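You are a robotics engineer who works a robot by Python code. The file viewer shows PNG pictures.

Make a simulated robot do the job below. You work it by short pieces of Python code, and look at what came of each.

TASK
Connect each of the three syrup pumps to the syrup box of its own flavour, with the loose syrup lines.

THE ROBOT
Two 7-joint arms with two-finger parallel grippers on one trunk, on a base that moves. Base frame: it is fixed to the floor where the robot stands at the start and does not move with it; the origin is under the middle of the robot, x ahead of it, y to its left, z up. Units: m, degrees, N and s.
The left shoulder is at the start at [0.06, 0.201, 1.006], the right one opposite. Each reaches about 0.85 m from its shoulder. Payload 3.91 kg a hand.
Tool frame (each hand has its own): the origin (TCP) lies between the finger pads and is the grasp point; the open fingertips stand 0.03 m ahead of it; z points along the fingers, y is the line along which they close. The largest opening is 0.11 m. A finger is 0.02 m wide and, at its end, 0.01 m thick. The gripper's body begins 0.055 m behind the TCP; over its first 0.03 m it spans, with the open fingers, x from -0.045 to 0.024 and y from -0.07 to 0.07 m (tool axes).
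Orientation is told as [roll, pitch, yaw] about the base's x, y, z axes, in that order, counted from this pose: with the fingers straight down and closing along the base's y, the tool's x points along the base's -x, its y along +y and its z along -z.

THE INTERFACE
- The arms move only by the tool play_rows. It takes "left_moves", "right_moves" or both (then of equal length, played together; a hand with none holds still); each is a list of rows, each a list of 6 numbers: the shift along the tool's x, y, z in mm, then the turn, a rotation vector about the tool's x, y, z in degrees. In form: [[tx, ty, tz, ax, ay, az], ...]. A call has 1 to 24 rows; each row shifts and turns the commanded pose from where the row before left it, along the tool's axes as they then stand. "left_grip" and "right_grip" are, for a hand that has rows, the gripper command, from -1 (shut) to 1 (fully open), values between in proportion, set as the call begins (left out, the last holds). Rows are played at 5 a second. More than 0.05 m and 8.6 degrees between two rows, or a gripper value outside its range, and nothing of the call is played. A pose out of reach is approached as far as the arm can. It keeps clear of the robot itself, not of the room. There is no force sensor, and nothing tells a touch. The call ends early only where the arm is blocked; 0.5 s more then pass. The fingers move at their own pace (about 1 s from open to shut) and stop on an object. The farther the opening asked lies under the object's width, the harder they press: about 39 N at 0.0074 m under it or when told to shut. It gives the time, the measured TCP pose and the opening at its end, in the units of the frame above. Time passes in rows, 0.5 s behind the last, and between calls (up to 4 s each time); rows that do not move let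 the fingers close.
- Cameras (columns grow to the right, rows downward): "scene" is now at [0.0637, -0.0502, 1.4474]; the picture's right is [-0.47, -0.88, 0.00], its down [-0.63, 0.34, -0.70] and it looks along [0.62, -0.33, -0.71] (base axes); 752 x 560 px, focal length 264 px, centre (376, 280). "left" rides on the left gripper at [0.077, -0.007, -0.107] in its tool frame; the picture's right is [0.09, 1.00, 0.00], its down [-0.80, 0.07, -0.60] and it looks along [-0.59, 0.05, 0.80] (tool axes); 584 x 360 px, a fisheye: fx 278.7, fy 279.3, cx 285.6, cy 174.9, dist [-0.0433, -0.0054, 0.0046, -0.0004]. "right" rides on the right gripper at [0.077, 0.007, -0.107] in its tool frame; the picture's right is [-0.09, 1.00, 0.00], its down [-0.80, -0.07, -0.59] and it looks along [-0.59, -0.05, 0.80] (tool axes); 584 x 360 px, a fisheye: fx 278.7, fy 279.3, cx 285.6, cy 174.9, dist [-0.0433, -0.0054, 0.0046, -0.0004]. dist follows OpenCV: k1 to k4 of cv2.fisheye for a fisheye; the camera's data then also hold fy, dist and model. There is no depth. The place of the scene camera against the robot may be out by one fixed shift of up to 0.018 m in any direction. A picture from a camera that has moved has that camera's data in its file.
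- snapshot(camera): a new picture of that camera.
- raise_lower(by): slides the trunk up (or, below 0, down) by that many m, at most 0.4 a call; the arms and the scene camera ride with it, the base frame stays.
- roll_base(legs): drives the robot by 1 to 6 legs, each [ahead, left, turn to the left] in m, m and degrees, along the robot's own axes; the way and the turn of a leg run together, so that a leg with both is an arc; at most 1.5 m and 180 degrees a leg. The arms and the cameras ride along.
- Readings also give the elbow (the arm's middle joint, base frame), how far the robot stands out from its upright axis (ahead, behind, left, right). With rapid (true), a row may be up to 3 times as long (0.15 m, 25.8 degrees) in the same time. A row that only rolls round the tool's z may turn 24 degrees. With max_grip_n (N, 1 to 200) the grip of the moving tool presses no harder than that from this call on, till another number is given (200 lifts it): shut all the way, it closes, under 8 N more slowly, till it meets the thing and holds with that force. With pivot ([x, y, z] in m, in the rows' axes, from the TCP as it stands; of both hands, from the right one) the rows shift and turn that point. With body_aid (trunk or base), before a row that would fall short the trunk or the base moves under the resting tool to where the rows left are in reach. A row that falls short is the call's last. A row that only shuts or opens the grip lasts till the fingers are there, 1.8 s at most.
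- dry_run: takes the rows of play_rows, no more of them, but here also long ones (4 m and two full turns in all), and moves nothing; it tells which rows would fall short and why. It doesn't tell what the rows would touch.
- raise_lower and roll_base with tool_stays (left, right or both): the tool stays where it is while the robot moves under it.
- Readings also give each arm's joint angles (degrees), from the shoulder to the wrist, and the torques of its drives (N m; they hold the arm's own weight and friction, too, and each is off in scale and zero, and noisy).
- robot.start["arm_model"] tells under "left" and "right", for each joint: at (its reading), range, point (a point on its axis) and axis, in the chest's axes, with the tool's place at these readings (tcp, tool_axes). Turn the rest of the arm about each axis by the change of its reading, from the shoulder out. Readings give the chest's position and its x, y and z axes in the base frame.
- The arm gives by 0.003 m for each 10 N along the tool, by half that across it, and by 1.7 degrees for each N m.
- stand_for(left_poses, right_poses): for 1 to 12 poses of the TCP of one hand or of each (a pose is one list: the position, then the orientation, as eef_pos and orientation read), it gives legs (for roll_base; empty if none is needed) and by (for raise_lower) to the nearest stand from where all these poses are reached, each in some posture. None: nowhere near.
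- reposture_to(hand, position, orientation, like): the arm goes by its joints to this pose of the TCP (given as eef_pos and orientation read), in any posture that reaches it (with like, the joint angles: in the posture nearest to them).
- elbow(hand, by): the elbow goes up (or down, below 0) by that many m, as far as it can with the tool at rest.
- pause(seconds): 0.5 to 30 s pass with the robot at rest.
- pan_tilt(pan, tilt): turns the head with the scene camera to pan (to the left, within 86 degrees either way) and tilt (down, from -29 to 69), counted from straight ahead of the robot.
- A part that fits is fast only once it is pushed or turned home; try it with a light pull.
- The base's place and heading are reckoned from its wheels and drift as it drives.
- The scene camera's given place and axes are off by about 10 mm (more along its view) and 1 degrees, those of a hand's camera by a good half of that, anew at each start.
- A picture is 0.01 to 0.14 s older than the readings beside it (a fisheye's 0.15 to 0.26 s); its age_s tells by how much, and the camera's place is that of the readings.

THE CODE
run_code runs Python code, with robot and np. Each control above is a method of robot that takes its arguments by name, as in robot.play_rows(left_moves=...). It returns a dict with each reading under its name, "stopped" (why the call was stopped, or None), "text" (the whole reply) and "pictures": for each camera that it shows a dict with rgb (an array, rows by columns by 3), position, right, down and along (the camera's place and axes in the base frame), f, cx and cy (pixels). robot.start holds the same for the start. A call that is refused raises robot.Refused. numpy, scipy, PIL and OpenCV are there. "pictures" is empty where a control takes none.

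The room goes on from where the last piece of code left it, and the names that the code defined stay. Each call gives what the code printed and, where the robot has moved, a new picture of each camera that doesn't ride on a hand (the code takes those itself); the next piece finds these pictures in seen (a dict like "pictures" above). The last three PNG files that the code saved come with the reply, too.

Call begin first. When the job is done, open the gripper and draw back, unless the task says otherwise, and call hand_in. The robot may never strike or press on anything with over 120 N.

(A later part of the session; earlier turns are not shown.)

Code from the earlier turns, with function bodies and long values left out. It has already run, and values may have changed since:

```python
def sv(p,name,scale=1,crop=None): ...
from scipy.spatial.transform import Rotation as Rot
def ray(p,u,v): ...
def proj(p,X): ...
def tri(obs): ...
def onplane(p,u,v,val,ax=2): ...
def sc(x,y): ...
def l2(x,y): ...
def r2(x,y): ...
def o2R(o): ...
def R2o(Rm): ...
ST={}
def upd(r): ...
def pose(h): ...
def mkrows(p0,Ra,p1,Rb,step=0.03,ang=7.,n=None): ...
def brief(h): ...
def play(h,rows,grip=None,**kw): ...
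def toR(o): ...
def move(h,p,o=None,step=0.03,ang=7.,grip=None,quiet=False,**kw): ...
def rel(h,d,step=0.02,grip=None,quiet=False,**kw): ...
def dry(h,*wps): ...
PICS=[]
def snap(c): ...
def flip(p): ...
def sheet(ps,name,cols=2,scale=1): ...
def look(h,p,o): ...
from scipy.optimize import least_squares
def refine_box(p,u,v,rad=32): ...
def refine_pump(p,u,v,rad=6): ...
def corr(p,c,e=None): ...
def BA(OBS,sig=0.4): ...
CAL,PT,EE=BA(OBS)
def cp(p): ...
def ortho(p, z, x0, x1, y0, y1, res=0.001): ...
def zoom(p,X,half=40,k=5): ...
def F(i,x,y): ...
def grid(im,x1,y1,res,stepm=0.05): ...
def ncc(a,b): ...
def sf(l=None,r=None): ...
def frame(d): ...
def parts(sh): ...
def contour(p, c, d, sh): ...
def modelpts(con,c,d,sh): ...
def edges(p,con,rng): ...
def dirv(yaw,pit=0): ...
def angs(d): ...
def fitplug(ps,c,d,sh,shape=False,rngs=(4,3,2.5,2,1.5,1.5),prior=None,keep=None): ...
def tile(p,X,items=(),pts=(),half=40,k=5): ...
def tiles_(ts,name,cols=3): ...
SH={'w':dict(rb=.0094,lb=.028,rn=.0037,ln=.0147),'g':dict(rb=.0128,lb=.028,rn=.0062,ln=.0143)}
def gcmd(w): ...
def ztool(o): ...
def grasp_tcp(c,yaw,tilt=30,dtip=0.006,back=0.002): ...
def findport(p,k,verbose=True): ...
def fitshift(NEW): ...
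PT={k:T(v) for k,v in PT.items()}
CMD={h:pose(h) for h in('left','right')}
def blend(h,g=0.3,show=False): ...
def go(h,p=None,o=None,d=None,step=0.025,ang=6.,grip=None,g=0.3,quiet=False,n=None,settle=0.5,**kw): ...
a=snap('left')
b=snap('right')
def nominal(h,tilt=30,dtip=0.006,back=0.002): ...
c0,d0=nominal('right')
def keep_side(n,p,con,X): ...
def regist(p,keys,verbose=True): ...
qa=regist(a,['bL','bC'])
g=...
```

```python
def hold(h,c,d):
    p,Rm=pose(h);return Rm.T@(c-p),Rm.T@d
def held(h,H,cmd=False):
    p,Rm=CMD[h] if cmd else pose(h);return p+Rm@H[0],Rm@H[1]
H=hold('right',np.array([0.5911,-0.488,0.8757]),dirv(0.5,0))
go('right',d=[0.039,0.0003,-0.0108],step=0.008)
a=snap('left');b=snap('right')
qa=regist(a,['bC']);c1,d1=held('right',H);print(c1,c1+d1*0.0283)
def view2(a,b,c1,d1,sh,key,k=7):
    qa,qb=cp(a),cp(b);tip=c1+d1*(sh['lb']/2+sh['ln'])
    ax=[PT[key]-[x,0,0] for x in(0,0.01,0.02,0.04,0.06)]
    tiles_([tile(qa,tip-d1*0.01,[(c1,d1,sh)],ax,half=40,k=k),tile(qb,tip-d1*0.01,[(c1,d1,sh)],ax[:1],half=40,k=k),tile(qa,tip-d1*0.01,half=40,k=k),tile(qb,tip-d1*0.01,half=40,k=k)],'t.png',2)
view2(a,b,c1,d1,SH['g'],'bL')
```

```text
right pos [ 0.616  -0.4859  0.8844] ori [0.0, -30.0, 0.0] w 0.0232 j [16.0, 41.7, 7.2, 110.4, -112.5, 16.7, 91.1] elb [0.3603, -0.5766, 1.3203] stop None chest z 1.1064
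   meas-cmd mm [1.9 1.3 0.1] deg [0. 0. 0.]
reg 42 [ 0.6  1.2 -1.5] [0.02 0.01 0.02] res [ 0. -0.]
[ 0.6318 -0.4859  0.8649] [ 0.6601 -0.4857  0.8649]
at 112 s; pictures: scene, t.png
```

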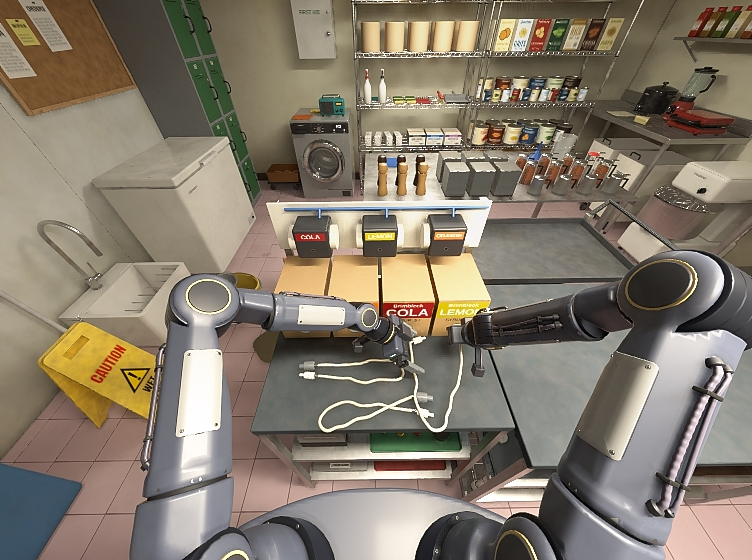

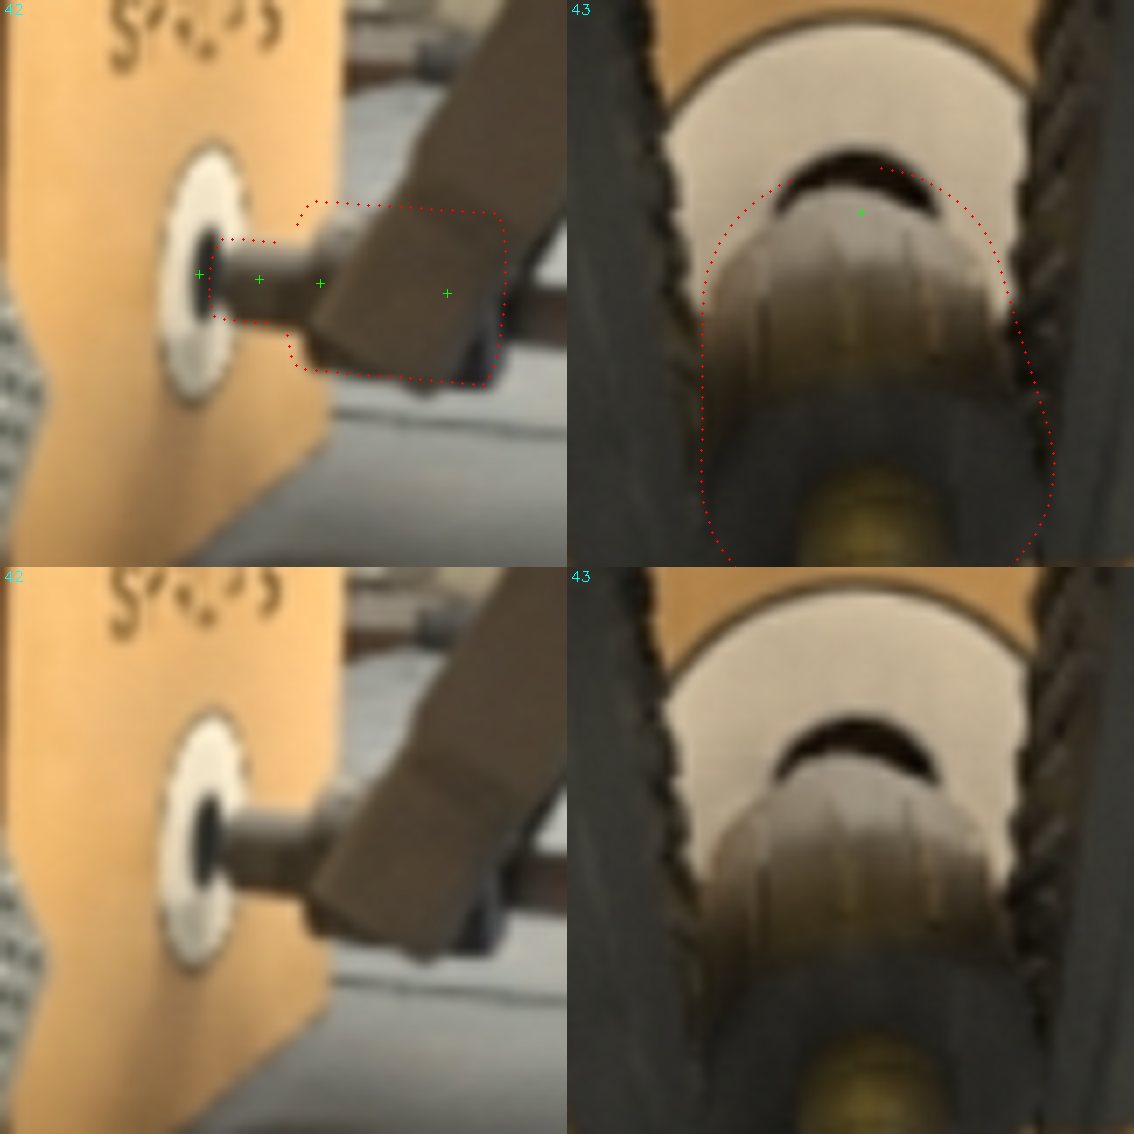

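```python
go('right',d=[0,-0.0011,0.0010],g=None)
t0=np.array(ST['right_joint torques'])
go('right',d=[0.012,0,0],step=0.002,g=None)
print(np.array(ST['right_joint torques'])-t0)
a=snap('left');b=snap('right')
qa=regist(a,['bC']);c1,d1=held('right',H);print(c1,c1+d1*0.0283)
view2(a,b,c1,d1,SH['g'],'bL')
```

```text
right pos [ 0.6158 -0.4861  0.8843] ori [0.2, -30.0, 0.0] w 0.0232 j [15.9, 41.5, 6.9, 110.4, -112.0, 16.4, 90.6] elb [0.3599, -0.5764, 1.3205] stop None chest z 1.1064
right pos [ 0.6245 -0.4885  0.8839] ori [0.1, -29.8, 0.0] w 0.0232 j [13.8, 42.4, 4.7, 108.0, -106.7, 15.1, 86.3] elb [0.3654, -0.5707, 1.3207] stop None chest z 1.1064
[-1.21 -0.95  1.08 -2.34 -0.28 -0.29 -0.02]
reg 44 [ 0.6  1.1 -1.4] [0.02 0.01 0.02] res [ 0. -0.]
[ 0.6402 -0.4885  0.8643] [ 0.6685 -0.4882  0.8642]
at 116 s; pictures: scene, t.png
```

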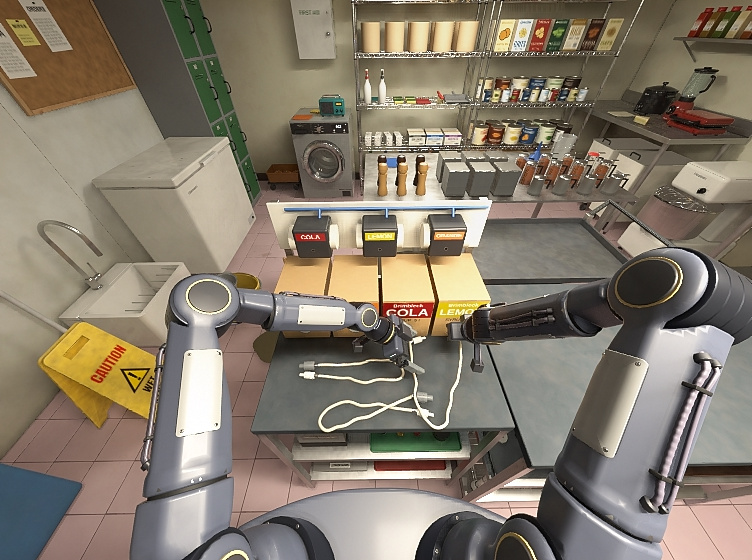

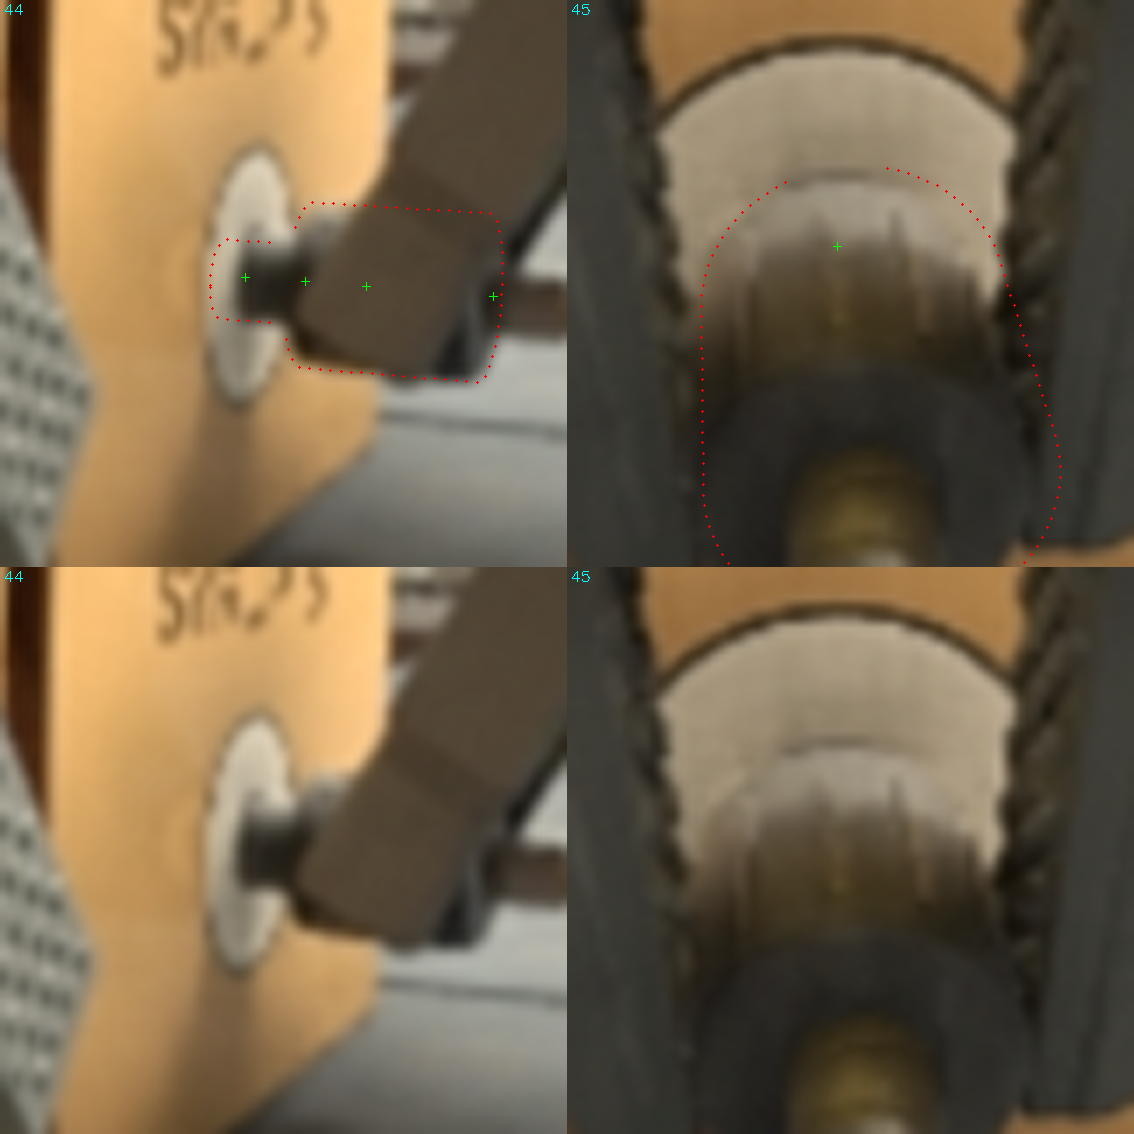

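```python
AM=robot.start['arm_model']
def jac(h):
    m=AM[h];q=np.radians(np.array(ST[h+'_joint angles'])-m['at']);Rm=np.eye(3);t=np.zeros(3);ax=[];pt=[]
    for i in range(7):
        a_=np.array(m['axis'][i]);a_=a_/np.linalg.norm(a_);p_=np.array(m['point'][i])
        ax.append(Rm@a_);pt.append(Rm@p_+t)
        Ri=Rot.from_rotvec(a_*q[i]).as_matrix();t=Rm@(p_-Ri@p_)+t;Rm=Rm@Ri
    tcp=Rm@np.array(m['tcp'])+t;tip=tcp+Rm@np.array(m['tool_axes'][2])*0.025
    C=np.array(ST['chest axes']).T
    return C@np.array([np.cross(a_,tip-p_) for a_,p_ in zip(ax,pt)]).T, C@tcp+ST['chest position']
def force(h,t0):
    J,_=jac(h);w=np.array([1,1,1,1,2,2,2.]);return np.linalg.lstsq(J.T*w[:,None],(np.array(ST[h+'_joint torques'])-t0)*w,rcond=None)[0]
print(jac('right')[1],force('right',t0))
def push(h,t0,n,step=0.002,fmax=22,dirn=(1,0,0)):
    for i in range(n):
        go(h,d=np.array(dirn)*step,g=None,quiet=True)
        f=force(h,t0);print('cmd',CMD[h][0].round(4),'meas',np.array(ST[h+'_eef_pos']),'F',f.round(1),'w',ST[h+'_grip_width'])
        if np.linalg.norm(f)>fmax: break
push('right',t0,6)
a=snap('left');b=snap('right')
qa=regist(a,['bC']);c1,d1=held('right',H);print(c1,c1+d1*0.0283)
view2(a,b,c1,d1,SH['g'],'bL')
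```

```text
[ 0.6225 -0.4864  0.8855] [ 5.5989  0.8724 -0.0024]
cmd [ 0.6286 -0.4879  0.8853] meas [ 0.6269 -0.4877  0.8841] F [ 4.5  1.3 -2.1] w 0.0232
cmd [ 0.6306 -0.4879  0.8853] meas [ 0.6281 -0.4886  0.8842] F [ 6.5  0.9 -2.2] w 0.0232
cmd [ 0.6326 -0.4879  0.8853] meas [ 0.6286 -0.4888  0.8844] F [ 8.2 -0.2 -1.1] w 0.0232
cmd [ 0.6346 -0.4879  0.8853] meas [ 0.6299 -0.4887  0.8843] F [12.4  0.9 -2. ] w 0.0232
cmd [ 0.6366 -0.4879  0.8853] meas [ 0.6304 -0.4874  0.8847] F [15.5  1.2 -4.6] w 0.0232
cmd [ 0.6386 -0.4879  0.8853] meas [ 0.6344 -0.4878  0.8848] F [13.   1.7 -4.6] w 0.0232
reg 46 [ 0.6  1.2 -1.5] [0.02 0.01 0.02] res [ 0. -0.]
[ 0.6501 -0.4879  0.8652] [ 0.6784 -0.4877  0.8651]
at 122 s; pictures: scene, t.png
```

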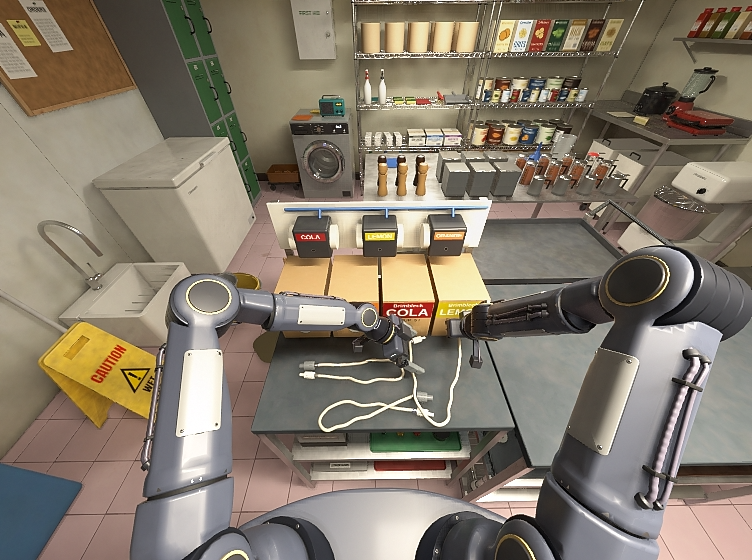

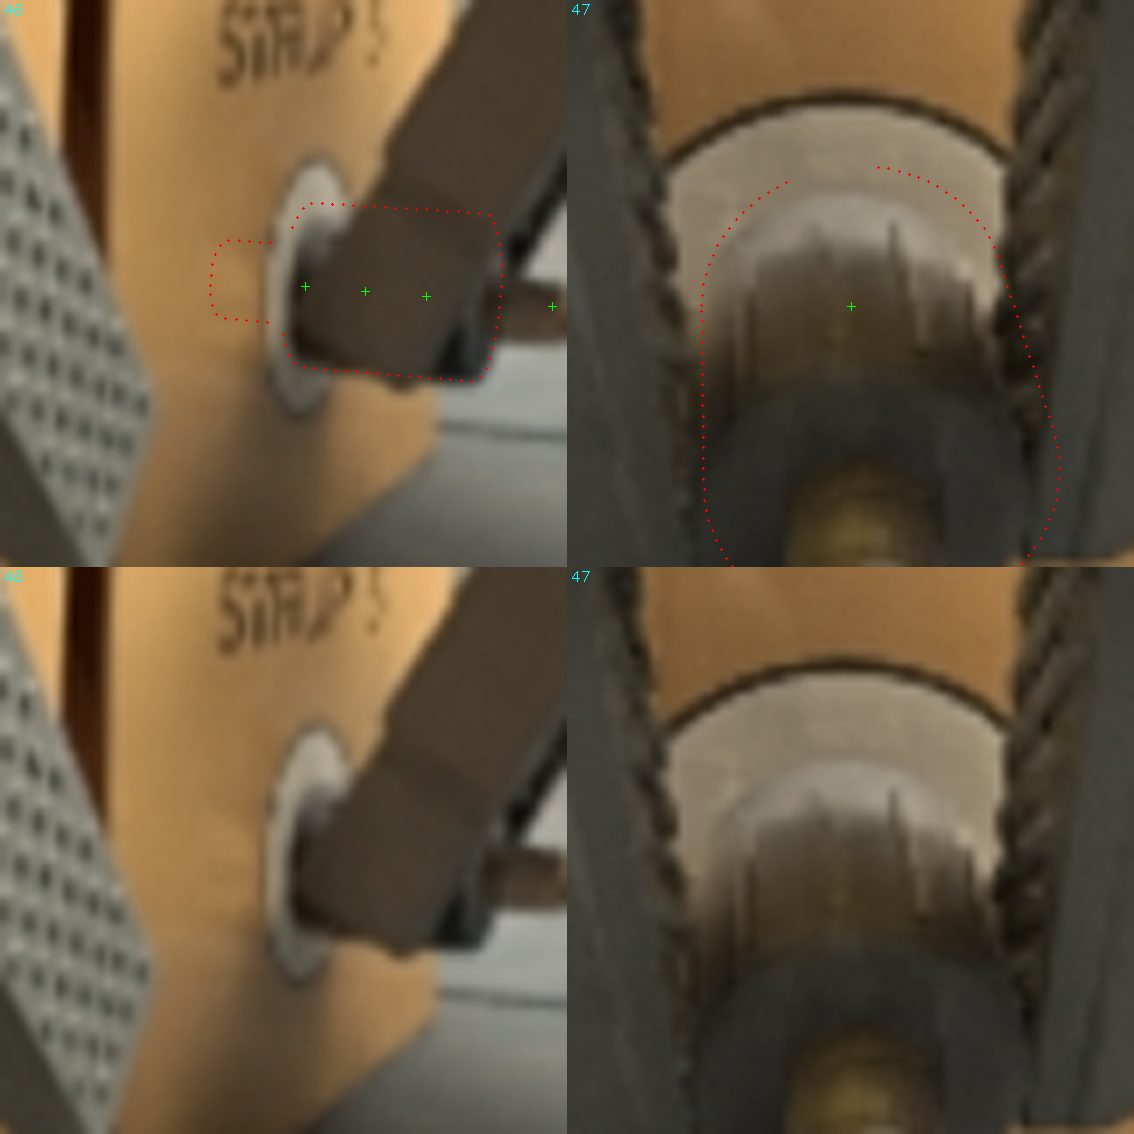

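```python
push('right',t0,2,fmax=21)
a=snap('left')
print('pull')
push('right',t0,6,dirn=(-1,0,0),fmax=25)
b=snap('left')
tiles_([tile(cp(a),PT['bL'],half=40,k=7),tile(cp(b),PT['bL'],half=40,k=7)],'t.png',2)
```

```text
cmd [ 0.6406 -0.4879  0.8853] meas [ 0.6351 -0.4875  0.8836] F [14.9  0.2 -5.3] w 0.0232
cmd [ 0.6426 -0.4879  0.8853] meas [ 0.6353 -0.4874  0.8838] F [19.8  1.  -6.2] w 0.0232
pull
cmd [ 0.6406 -0.4879  0.8853] meas [ 0.6352 -0.4874  0.8837] F [15.6  0.1 -6.1] w 0.0232
cmd [ 0.6386 -0.4879  0.8853] meas [ 0.6352 -0.4874  0.8836] F [10.4  0.2 -4.5] w 0.0232
cmd [ 0.6366 -0.4879  0.8853] meas [ 0.6351 -0.4874  0.8835] F [ 5.6  1.7 -3. ] w 0.0232
cmd [ 0.6346 -0.4879  0.8853] meas [ 0.635  -0.4874  0.8834] F [ 0.5  1.7 -2. ] w 0.0232
cmd [ 0.6326 -0.4879  0.8853] meas [ 0.6349 -0.4874  0.8833] F [-3.7  1.3 -0.6] w 0.0232
cmd [ 0.6306 -0.4879  0.8853] meas [ 0.6347 -0.4874  0.8832] F [-8.5  1.4  1.2] w 0.0232
at 129 s; pictures: scene, t.png
```

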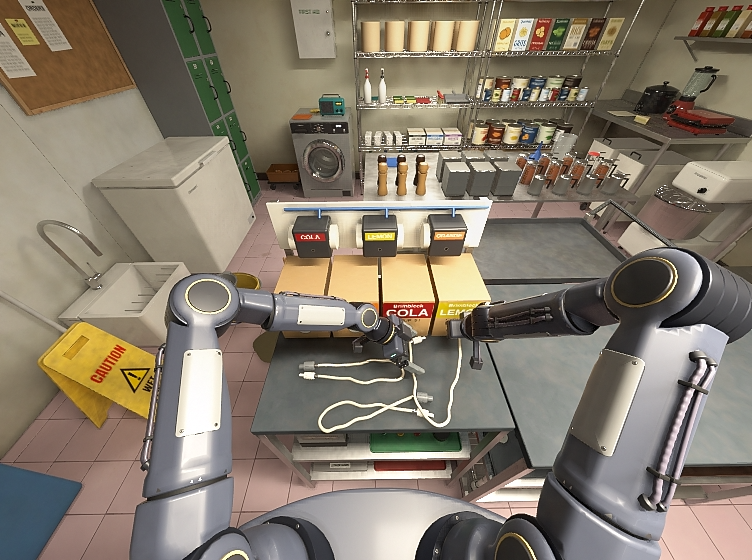

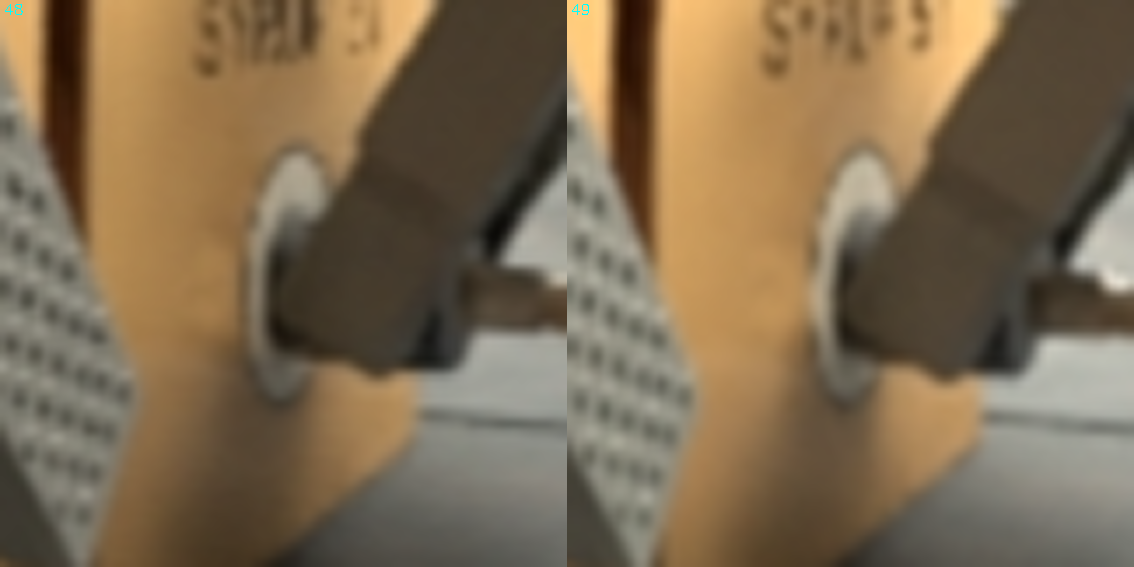

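```python
go('right',[0.6352,-0.4875,0.884],g=None)
play('right',[[0]*6]*2,grip=gcmd(0.05))
go('right',d=[-0.03,0,0.05],step=0.012)
a=snap('left');b=snap('right')
go('left',[0.54,-0.2,0.96],[0,-30,-60])
c=snap('left')
go('right',[0.56,-0.45,0.98],[0,-12,0])
d=snap('right')
sheet([a,b,c,d],'r.png',2,1)
tiles_([tile(cp(a),PT['bL'],half=40,k=7),tile(cp(b),PT['bL'],half=40,k=7)],'t.png',2)
```

```text
right pos [ 0.6347 -0.4874  0.8833] ori [0.0, -30.1, 0.0] w 0.0232 j [13.1, 43.2, 4.0, 106.1, -104.4, 14.5, 84.2] elb [0.3682, -0.5641, 1.3183] stop None chest z 1.1053
right pos [ 0.6046 -0.4875  0.9323] ori [0.1, -30.0, -0.1] w 0.0505 j [10.9, 33.2, 3.4, 113.0, -90.6, 14.5, 72.3] elb [0.3281, -0.5617, 1.3588] stop None chest z 1.1069
   meas-cmd mm [-0.6  0.  -1.7] deg [-0.05 -0.    0.09]
left pos [ 0.5394 -0.1994  0.9607] ori [0.2, -30.0, -60.2] w 0.1098 j [-3.2, 36.7, 14.1, 114.2, -22.3, 15.1, -28.7] elb [0.3428, 0.0529, 1.3661] stop None chest z 1.1054
   meas-cmd mm [-0.6  0.6  0.7] deg [-0.1  -0.    0.17]
right pos [ 0.5573 -0.4501  0.978 ] ori [-0.1, -12.3, -0.1] w 0.0505 j [14.9, 28.3, 20.4, 109.2, -48.0, 42.0, 36.4] elb [0.3, -0.5739, 1.3745] stop None chest z 1.1054
   meas-cmd mm [-2.7 -0.1 -2. ] deg [ 0.12 -0.3   0.1 ]
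at 137 s; pictures: scene, r.png, t.png
```

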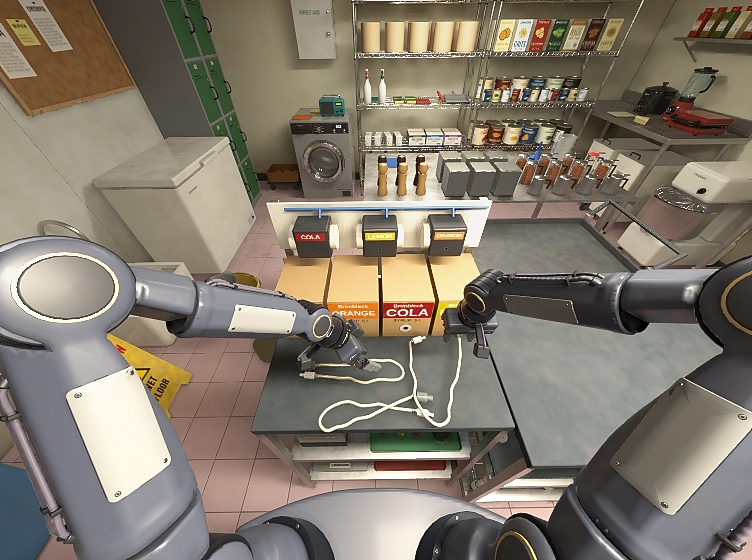

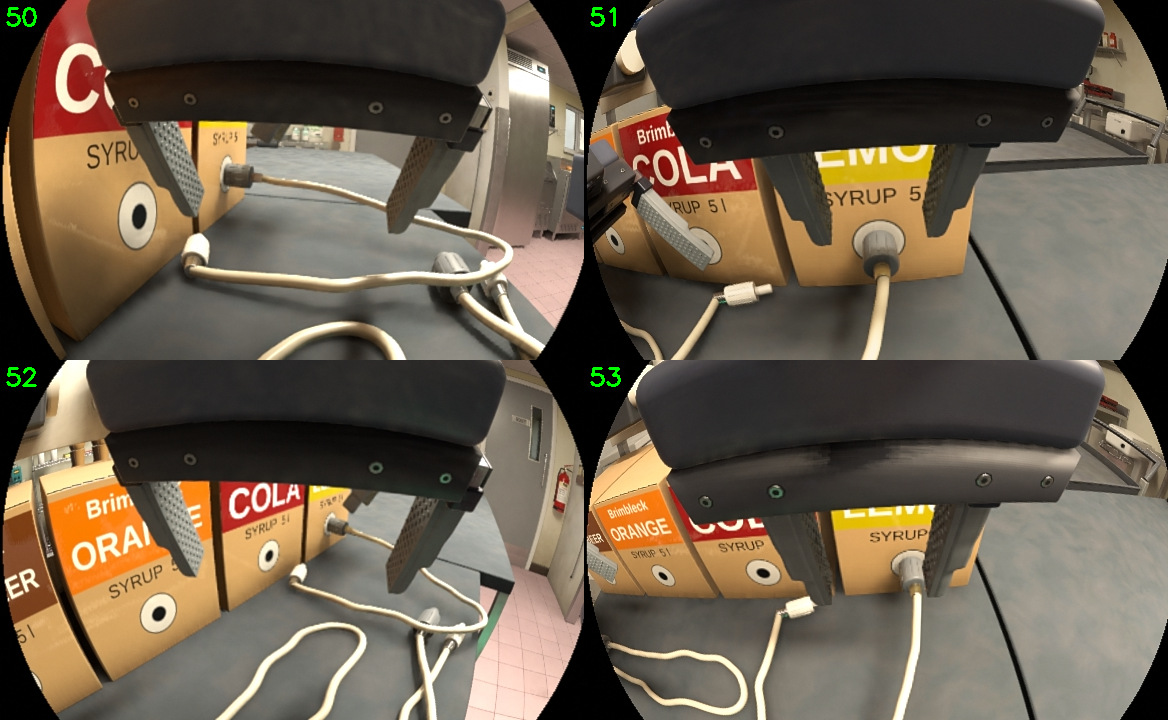

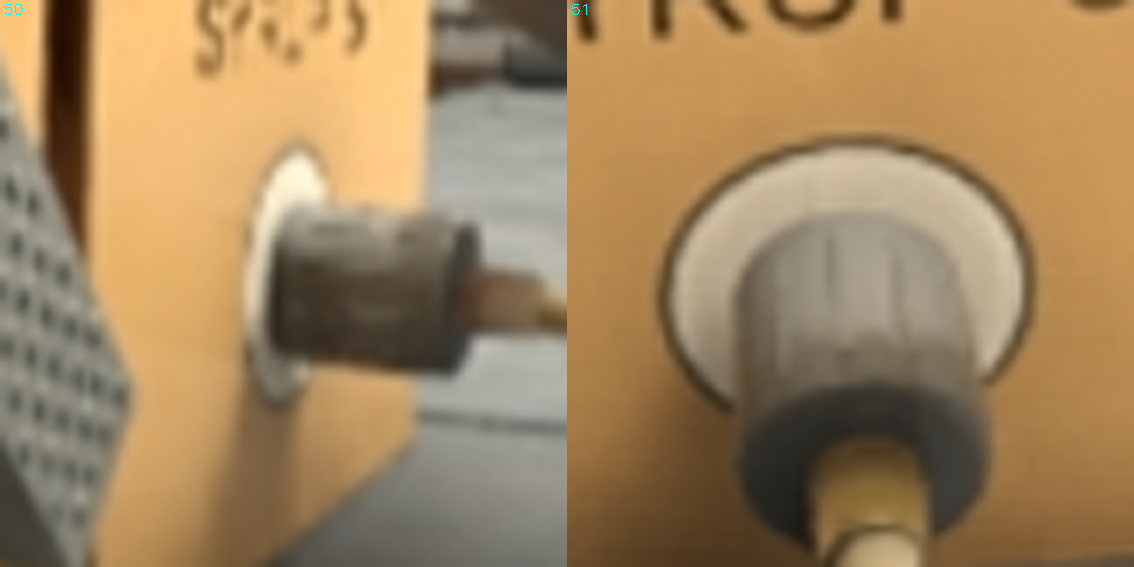

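```python
ps=[cp(i) for i in (50,51,52,53)]
X,e=tri([F(50,197,250),F(51,741,293),F(52,299,574),F(53,799,607)]);print(X,e)
w=fitplug(ps,X,dirv(-70),SH['w'],prior=(3,3,2,10,3))
tiles_([tile(p,w[0],[w],half=30) for p in ps],'t.png',4)
sv(np.hstack([grid(ortho(i,0.828,0.36,0.68,-0.53,-0.25,0.0007),0.68,-0.25,0.0007) for i in (53,52,50)]),'t2.png')
```

```text
[ 0.6418 -0.3671  0.8314] [array([-1.4, -1.8]), array([0.5, 0.6]), array([-0.3, -0.2]), array([-0.2,  1.5])]
c [ 0.6418 -0.3666  0.8304] yaw,pitch [-62.4973  -7.7763] rms 0.6
at 137 s; pictures: t.png, t2.png
```

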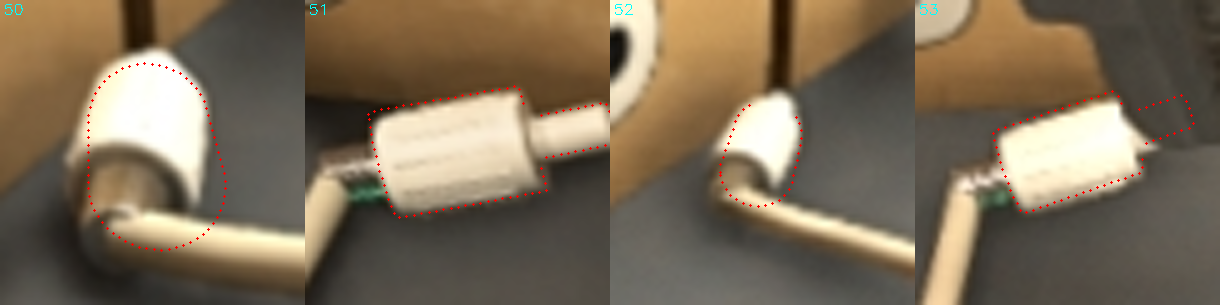

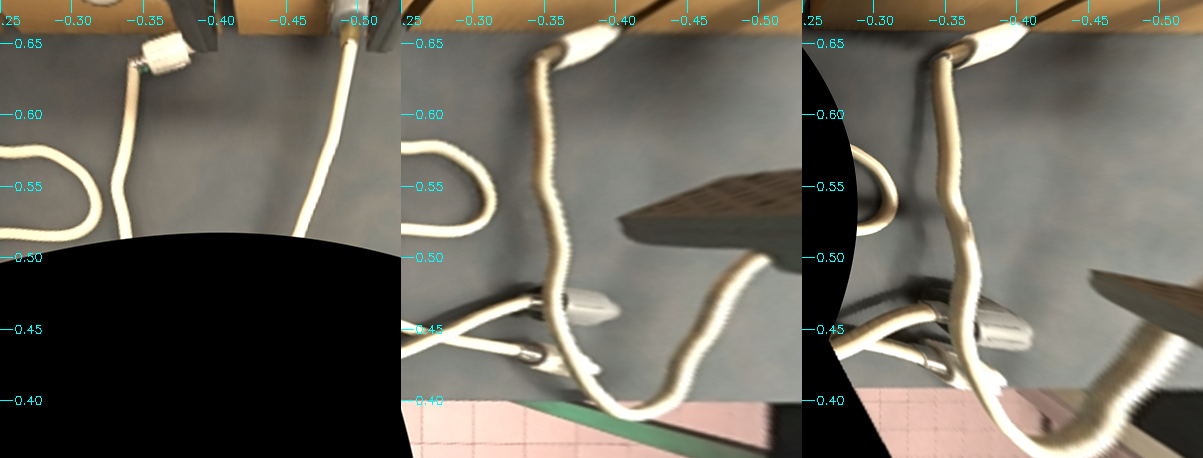

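```python
go('left',[0.50,0.0,1.0],[0,-25,-40],quiet=True)
pg,og=grasp_tcp([0.597,-0.342,0.831],0,tilt=20,dtip=0.006,back=0)
go('right',pg+[-0.01,0,0.05],og,grip=gcmd(0.035))
go('right',pg,og,step=0.01)
a=snap('right')
play('right',[[0]*6]*6,grip=-1,max_grip_n=15);brief('right')
go('right',d=[-0.02,0,0.02],step=0.006)
upd(robot.pause(seconds=1))
b=snap('right')
sheet([a,b],'r.png',1,2)
```

```text
right pos [ 0.5782 -0.3408  0.904 ] ori [0.0, -19.9, 0.1] w 0.0354 j [-8.1, 44.1, 5.6, 110.2, -73.5, 27.8, 75.4] elb [0.3784, -0.4854, 1.3485] stop None chest z 1.1057
   meas-cmd mm [-0.6  1.2  0.4] deg [-0.03  0.1  -0.09]
right pos [ 0.5888 -0.3413  0.853 ] ori [0.0, -19.9, 0.1] w 0.0354 j [-8.8, 52.4, 1.1, 106.9, -83.6, 22.9, 85.2] elb [0.4086, -0.4637, 1.3146] stop None chest z 1.1054
   meas-cmd mm [ 0.   0.7 -0.6] deg [-0.03  0.1  -0.09]
right pos [ 0.5891 -0.3414  0.8528] ori [0.2, -20.0, 0.0] w 0.007 j [-8.7, 52.4, 1.0, 106.8, -83.5, 22.7, 85.1] elb [0.4106, -0.4638, 1.3186] stop None chest z 1.1054
right pos [ 0.5683 -0.3406  0.8727] ori [0.2, -20.0, 0.0] w 0.007 j [-10.2, 48.1, 1.2, 111.7, -83.4, 23.3, 86.6] elb [0.3903, -0.4677, 1.3335] stop None chest z 1.1054
   meas-cmd mm [-0.5  1.2 -0.7] deg [-0.19 -0.03  0.03]
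at 151 s; pictures: scene, r.png
```

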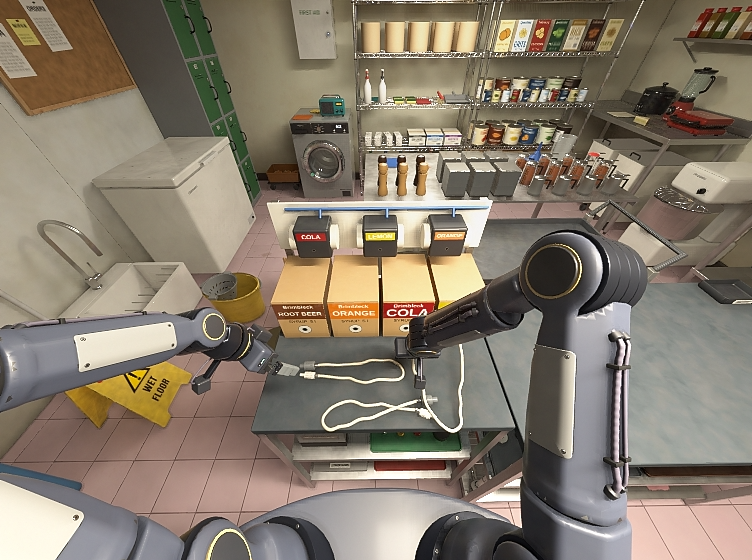

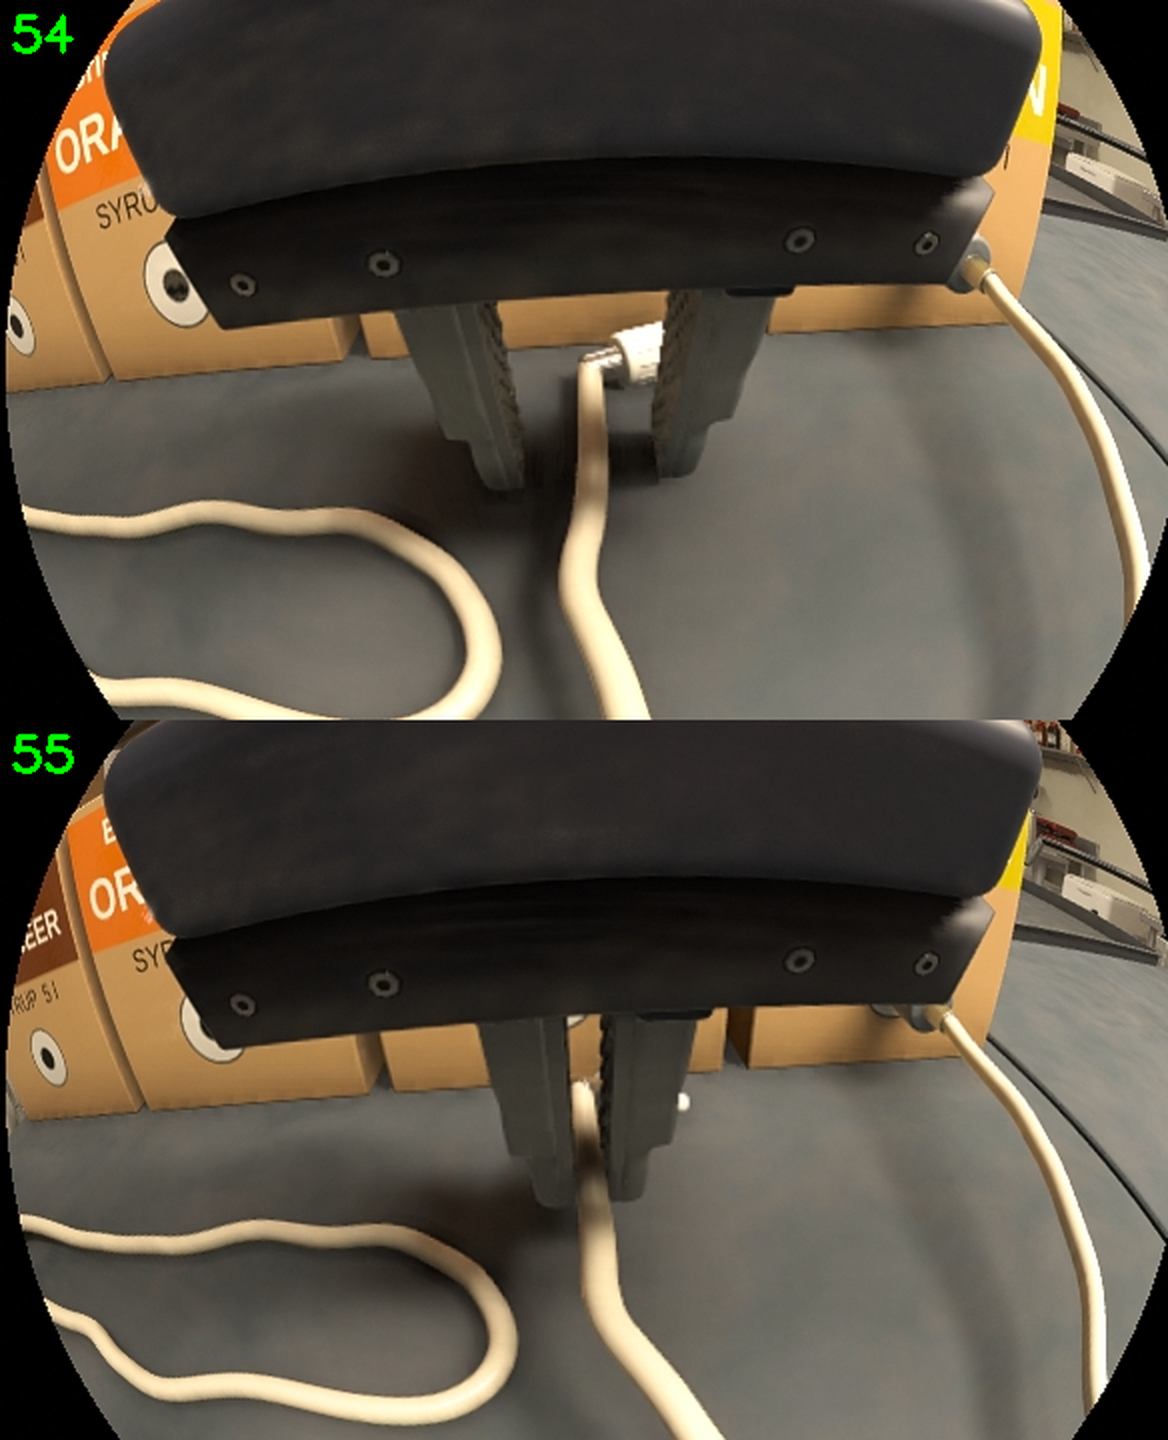

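```python
go('right',d=[-0.05,-0.01,0.0],step=0.008)
upd(robot.pause(seconds=1))
go('left',[0.57,-0.17,0.92],[0,-35,-90],quiet=True)
a=snap('right');b=snap('left')
sheet([a,b],'r.png',1,2)
```

```text
right pos [ 0.5194 -0.3511  0.8741] ori [0.2, -19.9, 0.0] w 0.007 j [-12.2, 44.6, -1.1, 122.1, -99.5, 22.0, 104.9] elb [0.3752, -0.4656, 1.3509] stop None chest z 1.1054
   meas-cmd mm [0.8 0.3 0.9] deg [-0.13  0.08  0.02]
at 157 s; pictures: scene, r.png
```

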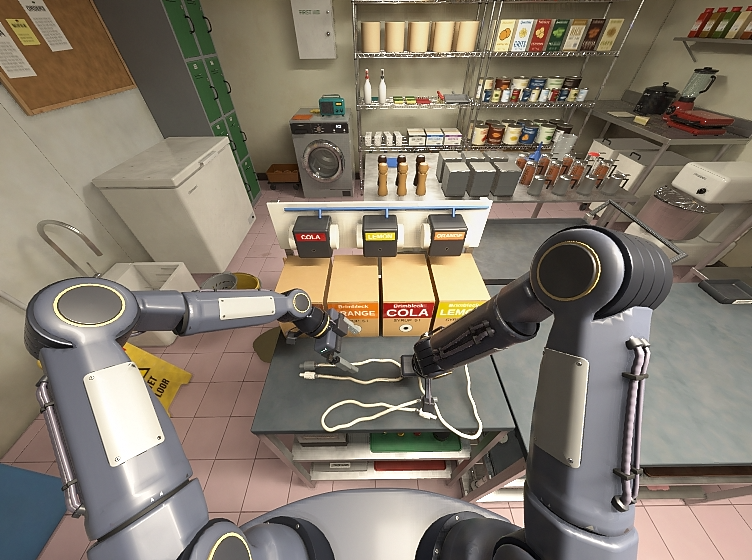

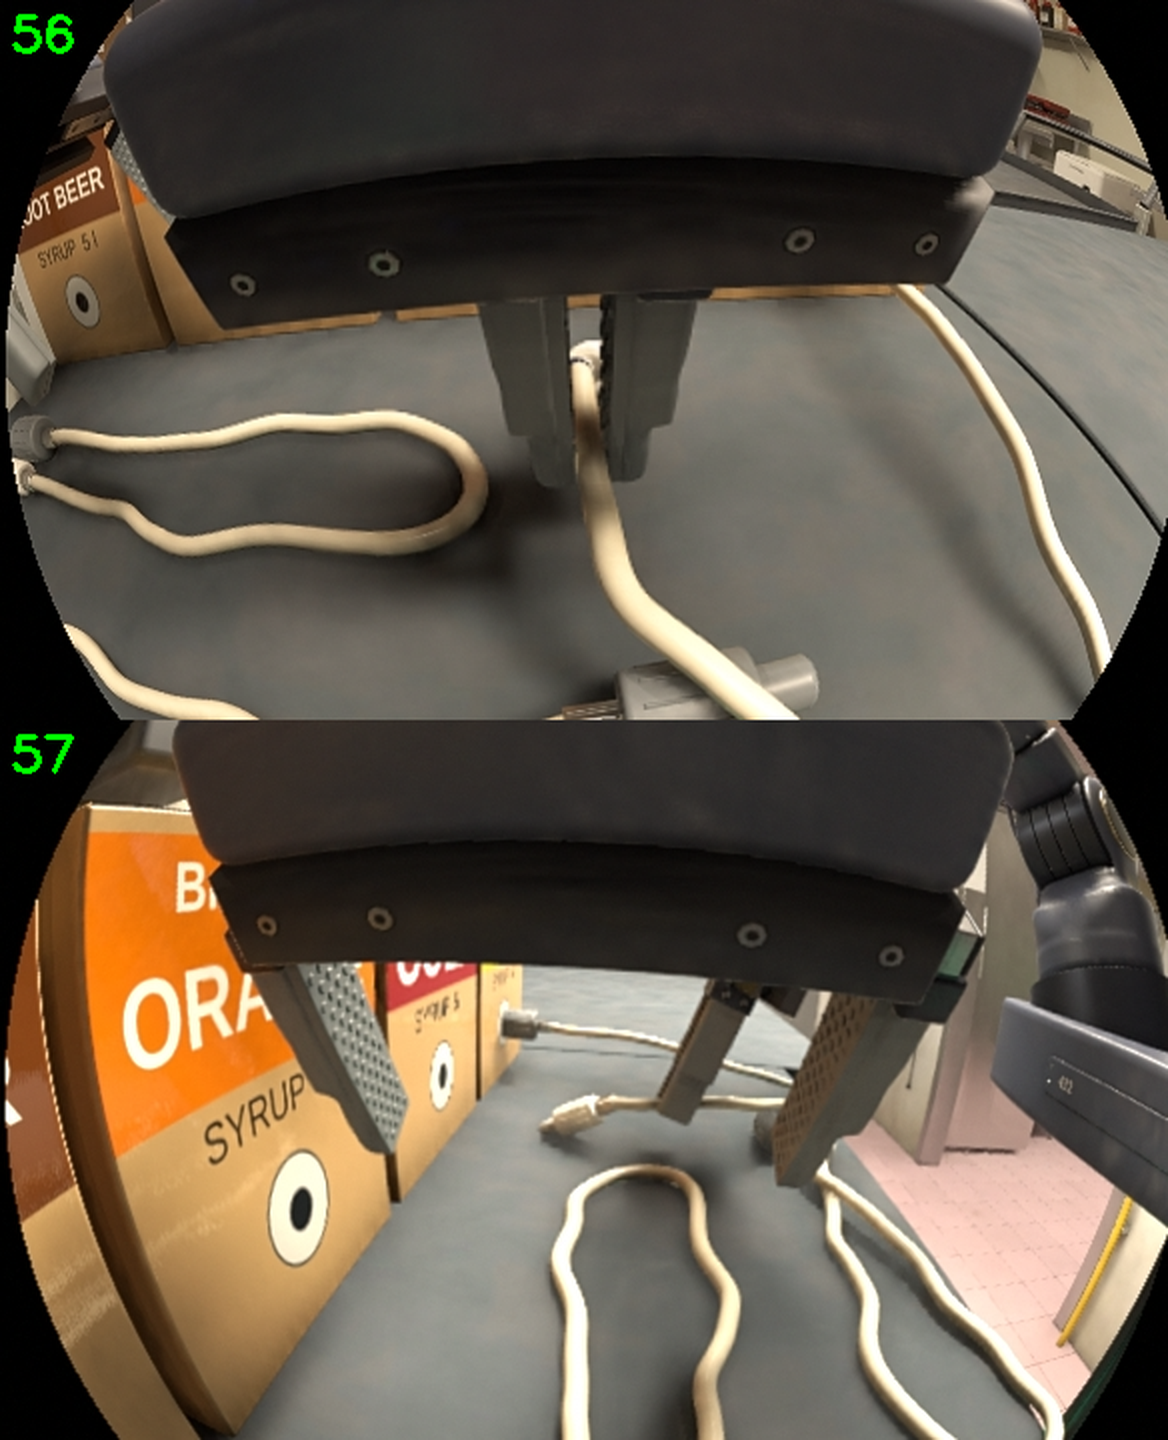

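```python
go('right',d=[-0.008,0,-0.019],step=0.004)
play('right',[[0]*6]*3,grip=gcmd(0.02),max_grip_n=200)
upd(robot.pause(seconds=1.5))
go('right',d=[0,0,0.05],step=0.01)
play('right',[[0]*6],grip=gcmd(0.05))
upd(robot.pause(seconds=1.0))
a=snap('right');b=snap('left')
sheet([a,b],'r.png',1,2)
```

```text
right pos [ 0.5117 -0.3522  0.8543] ori [0.2, -19.9, 0.1] w 0.007 j [-9.5, 47.9, 0.8, 123.0, -109.9, 24.0, 114.5] elb [0.3954, -0.4682, 1.3312] stop None chest z 1.1054
   meas-cmd mm [ 0.8 -0.9 -0.2] deg [-0.13  0.06 -0.08]
right pos [ 0.5088 -0.3528  0.905 ] ori [0.2, -19.8, 0.1] w 0.02 j [-13.3, 38.5, 0.2, 124.4, -87.9, 23.1, 94.3] elb [0.3474, -0.4779, 1.3696] stop None chest z 1.1054
   meas-cmd mm [-2.3 -1.2  0.6] deg [-0.09  0.14 -0.06]
at 167 s; pictures: scene, r.png
```

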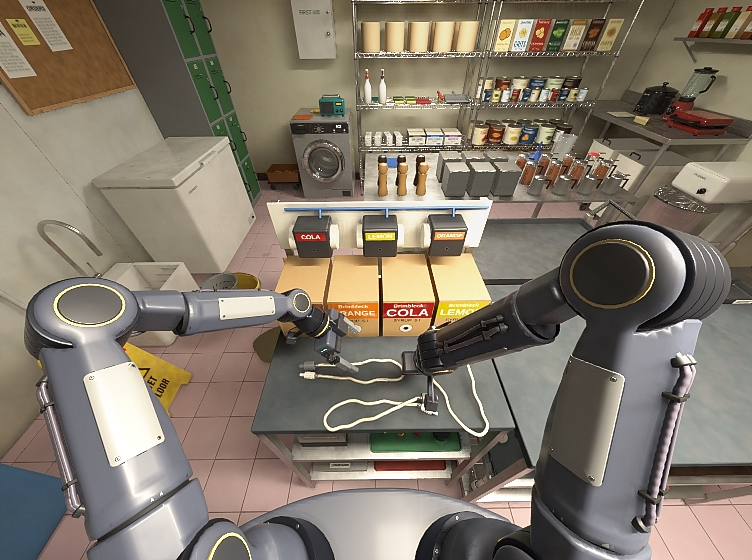

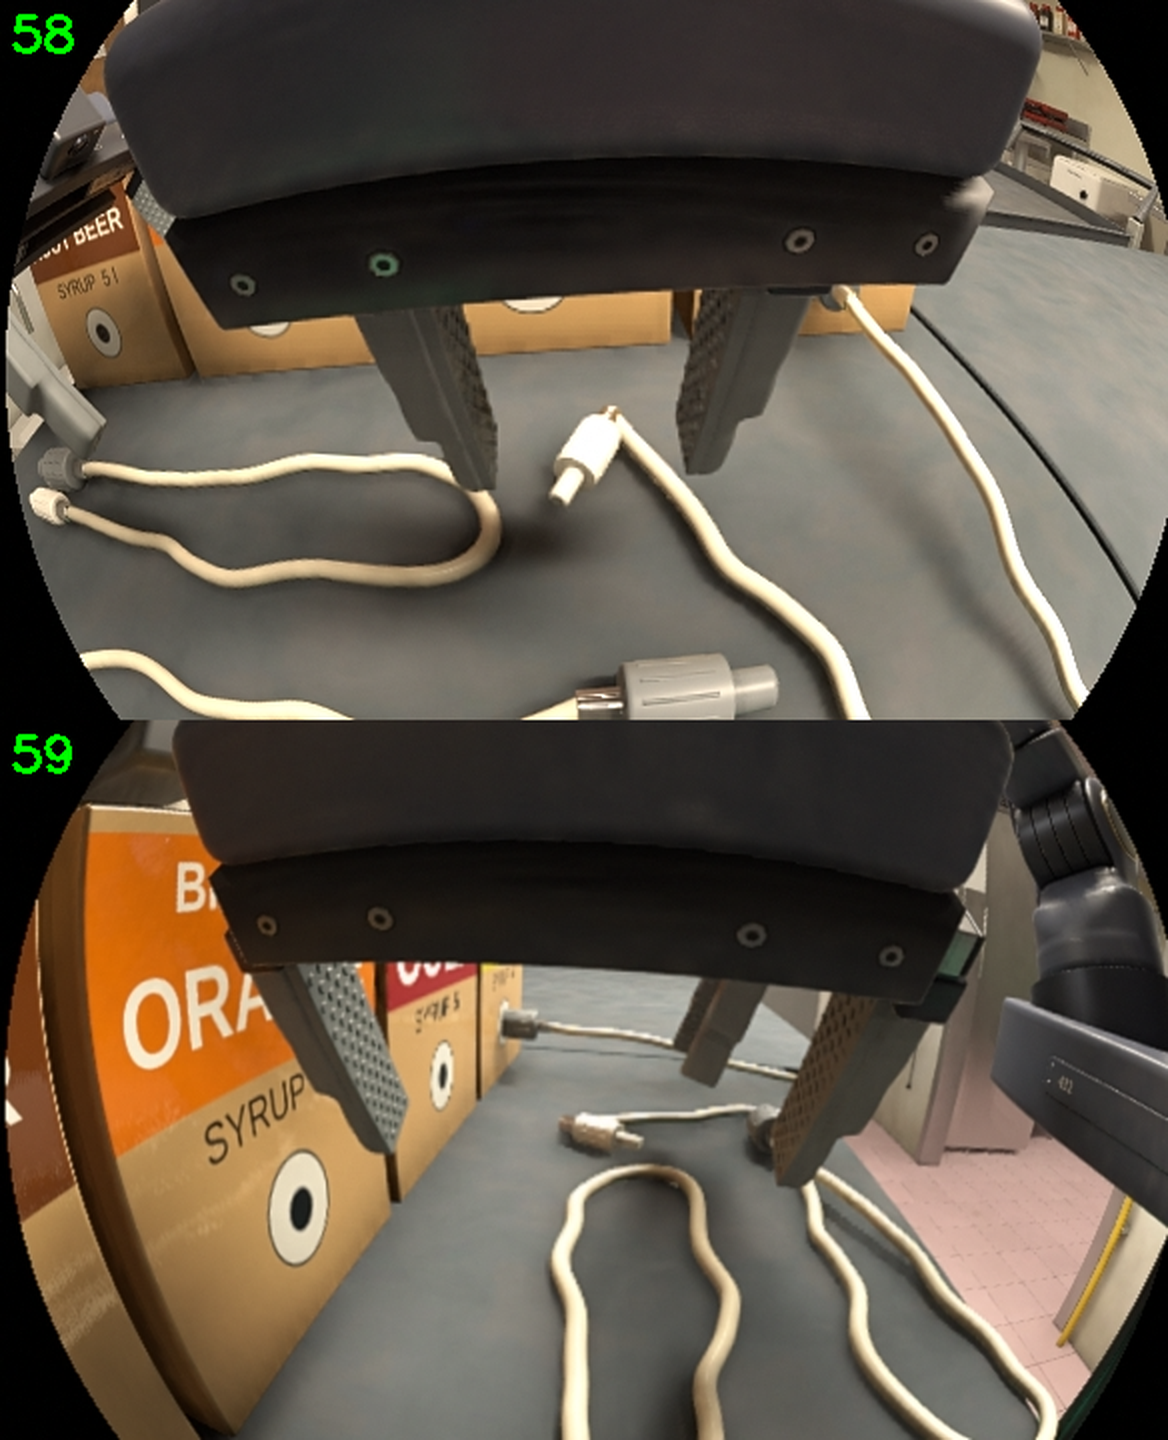

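```python
c=look('right',[0.52,-0.42,0.94],[0,-10,0]);CMD['right']=pose('right')
X,e=tri([F(58,588/2,447/2),F(59,597/2,1132/2)]);print(X,e)
ps=[cp(58),cp(59),cp(c)]
w=fitplug(ps,X,dirv(160),SH['w'],prior=(3,3,2,10,3))
tiles_([tile(p,w[0],[w],half=35) for p in ps],'t.png',3)
sv(np.hstack([grid(ortho(i,0.826,0.42,0.68,-0.53,-0.25,0.0005),0.68,-0.25,0.0005) for i in (58,c['id'])]),'t2.png')
```

```text
right pos [ 0.5192 -0.4206  0.9391] ori [0.2, -10.4, -0.1] w 0.0501 j [6.2, 30.3, 12.2, 117.4, -52.2, 34.4, 46.7] elb [0.313, -0.5491, 1.3734] stop None chest z 1.1067
[ 0.574  -0.3536  0.8297] [array([ 0. , -0.2]), array([0.1, 0.1])]
c [ 0.5712 -0.3534  0.8307] yaw,pitch [156.7529   8.1672] rms 0.41
at 169 s; pictures: scene, t.png, t2.png
```

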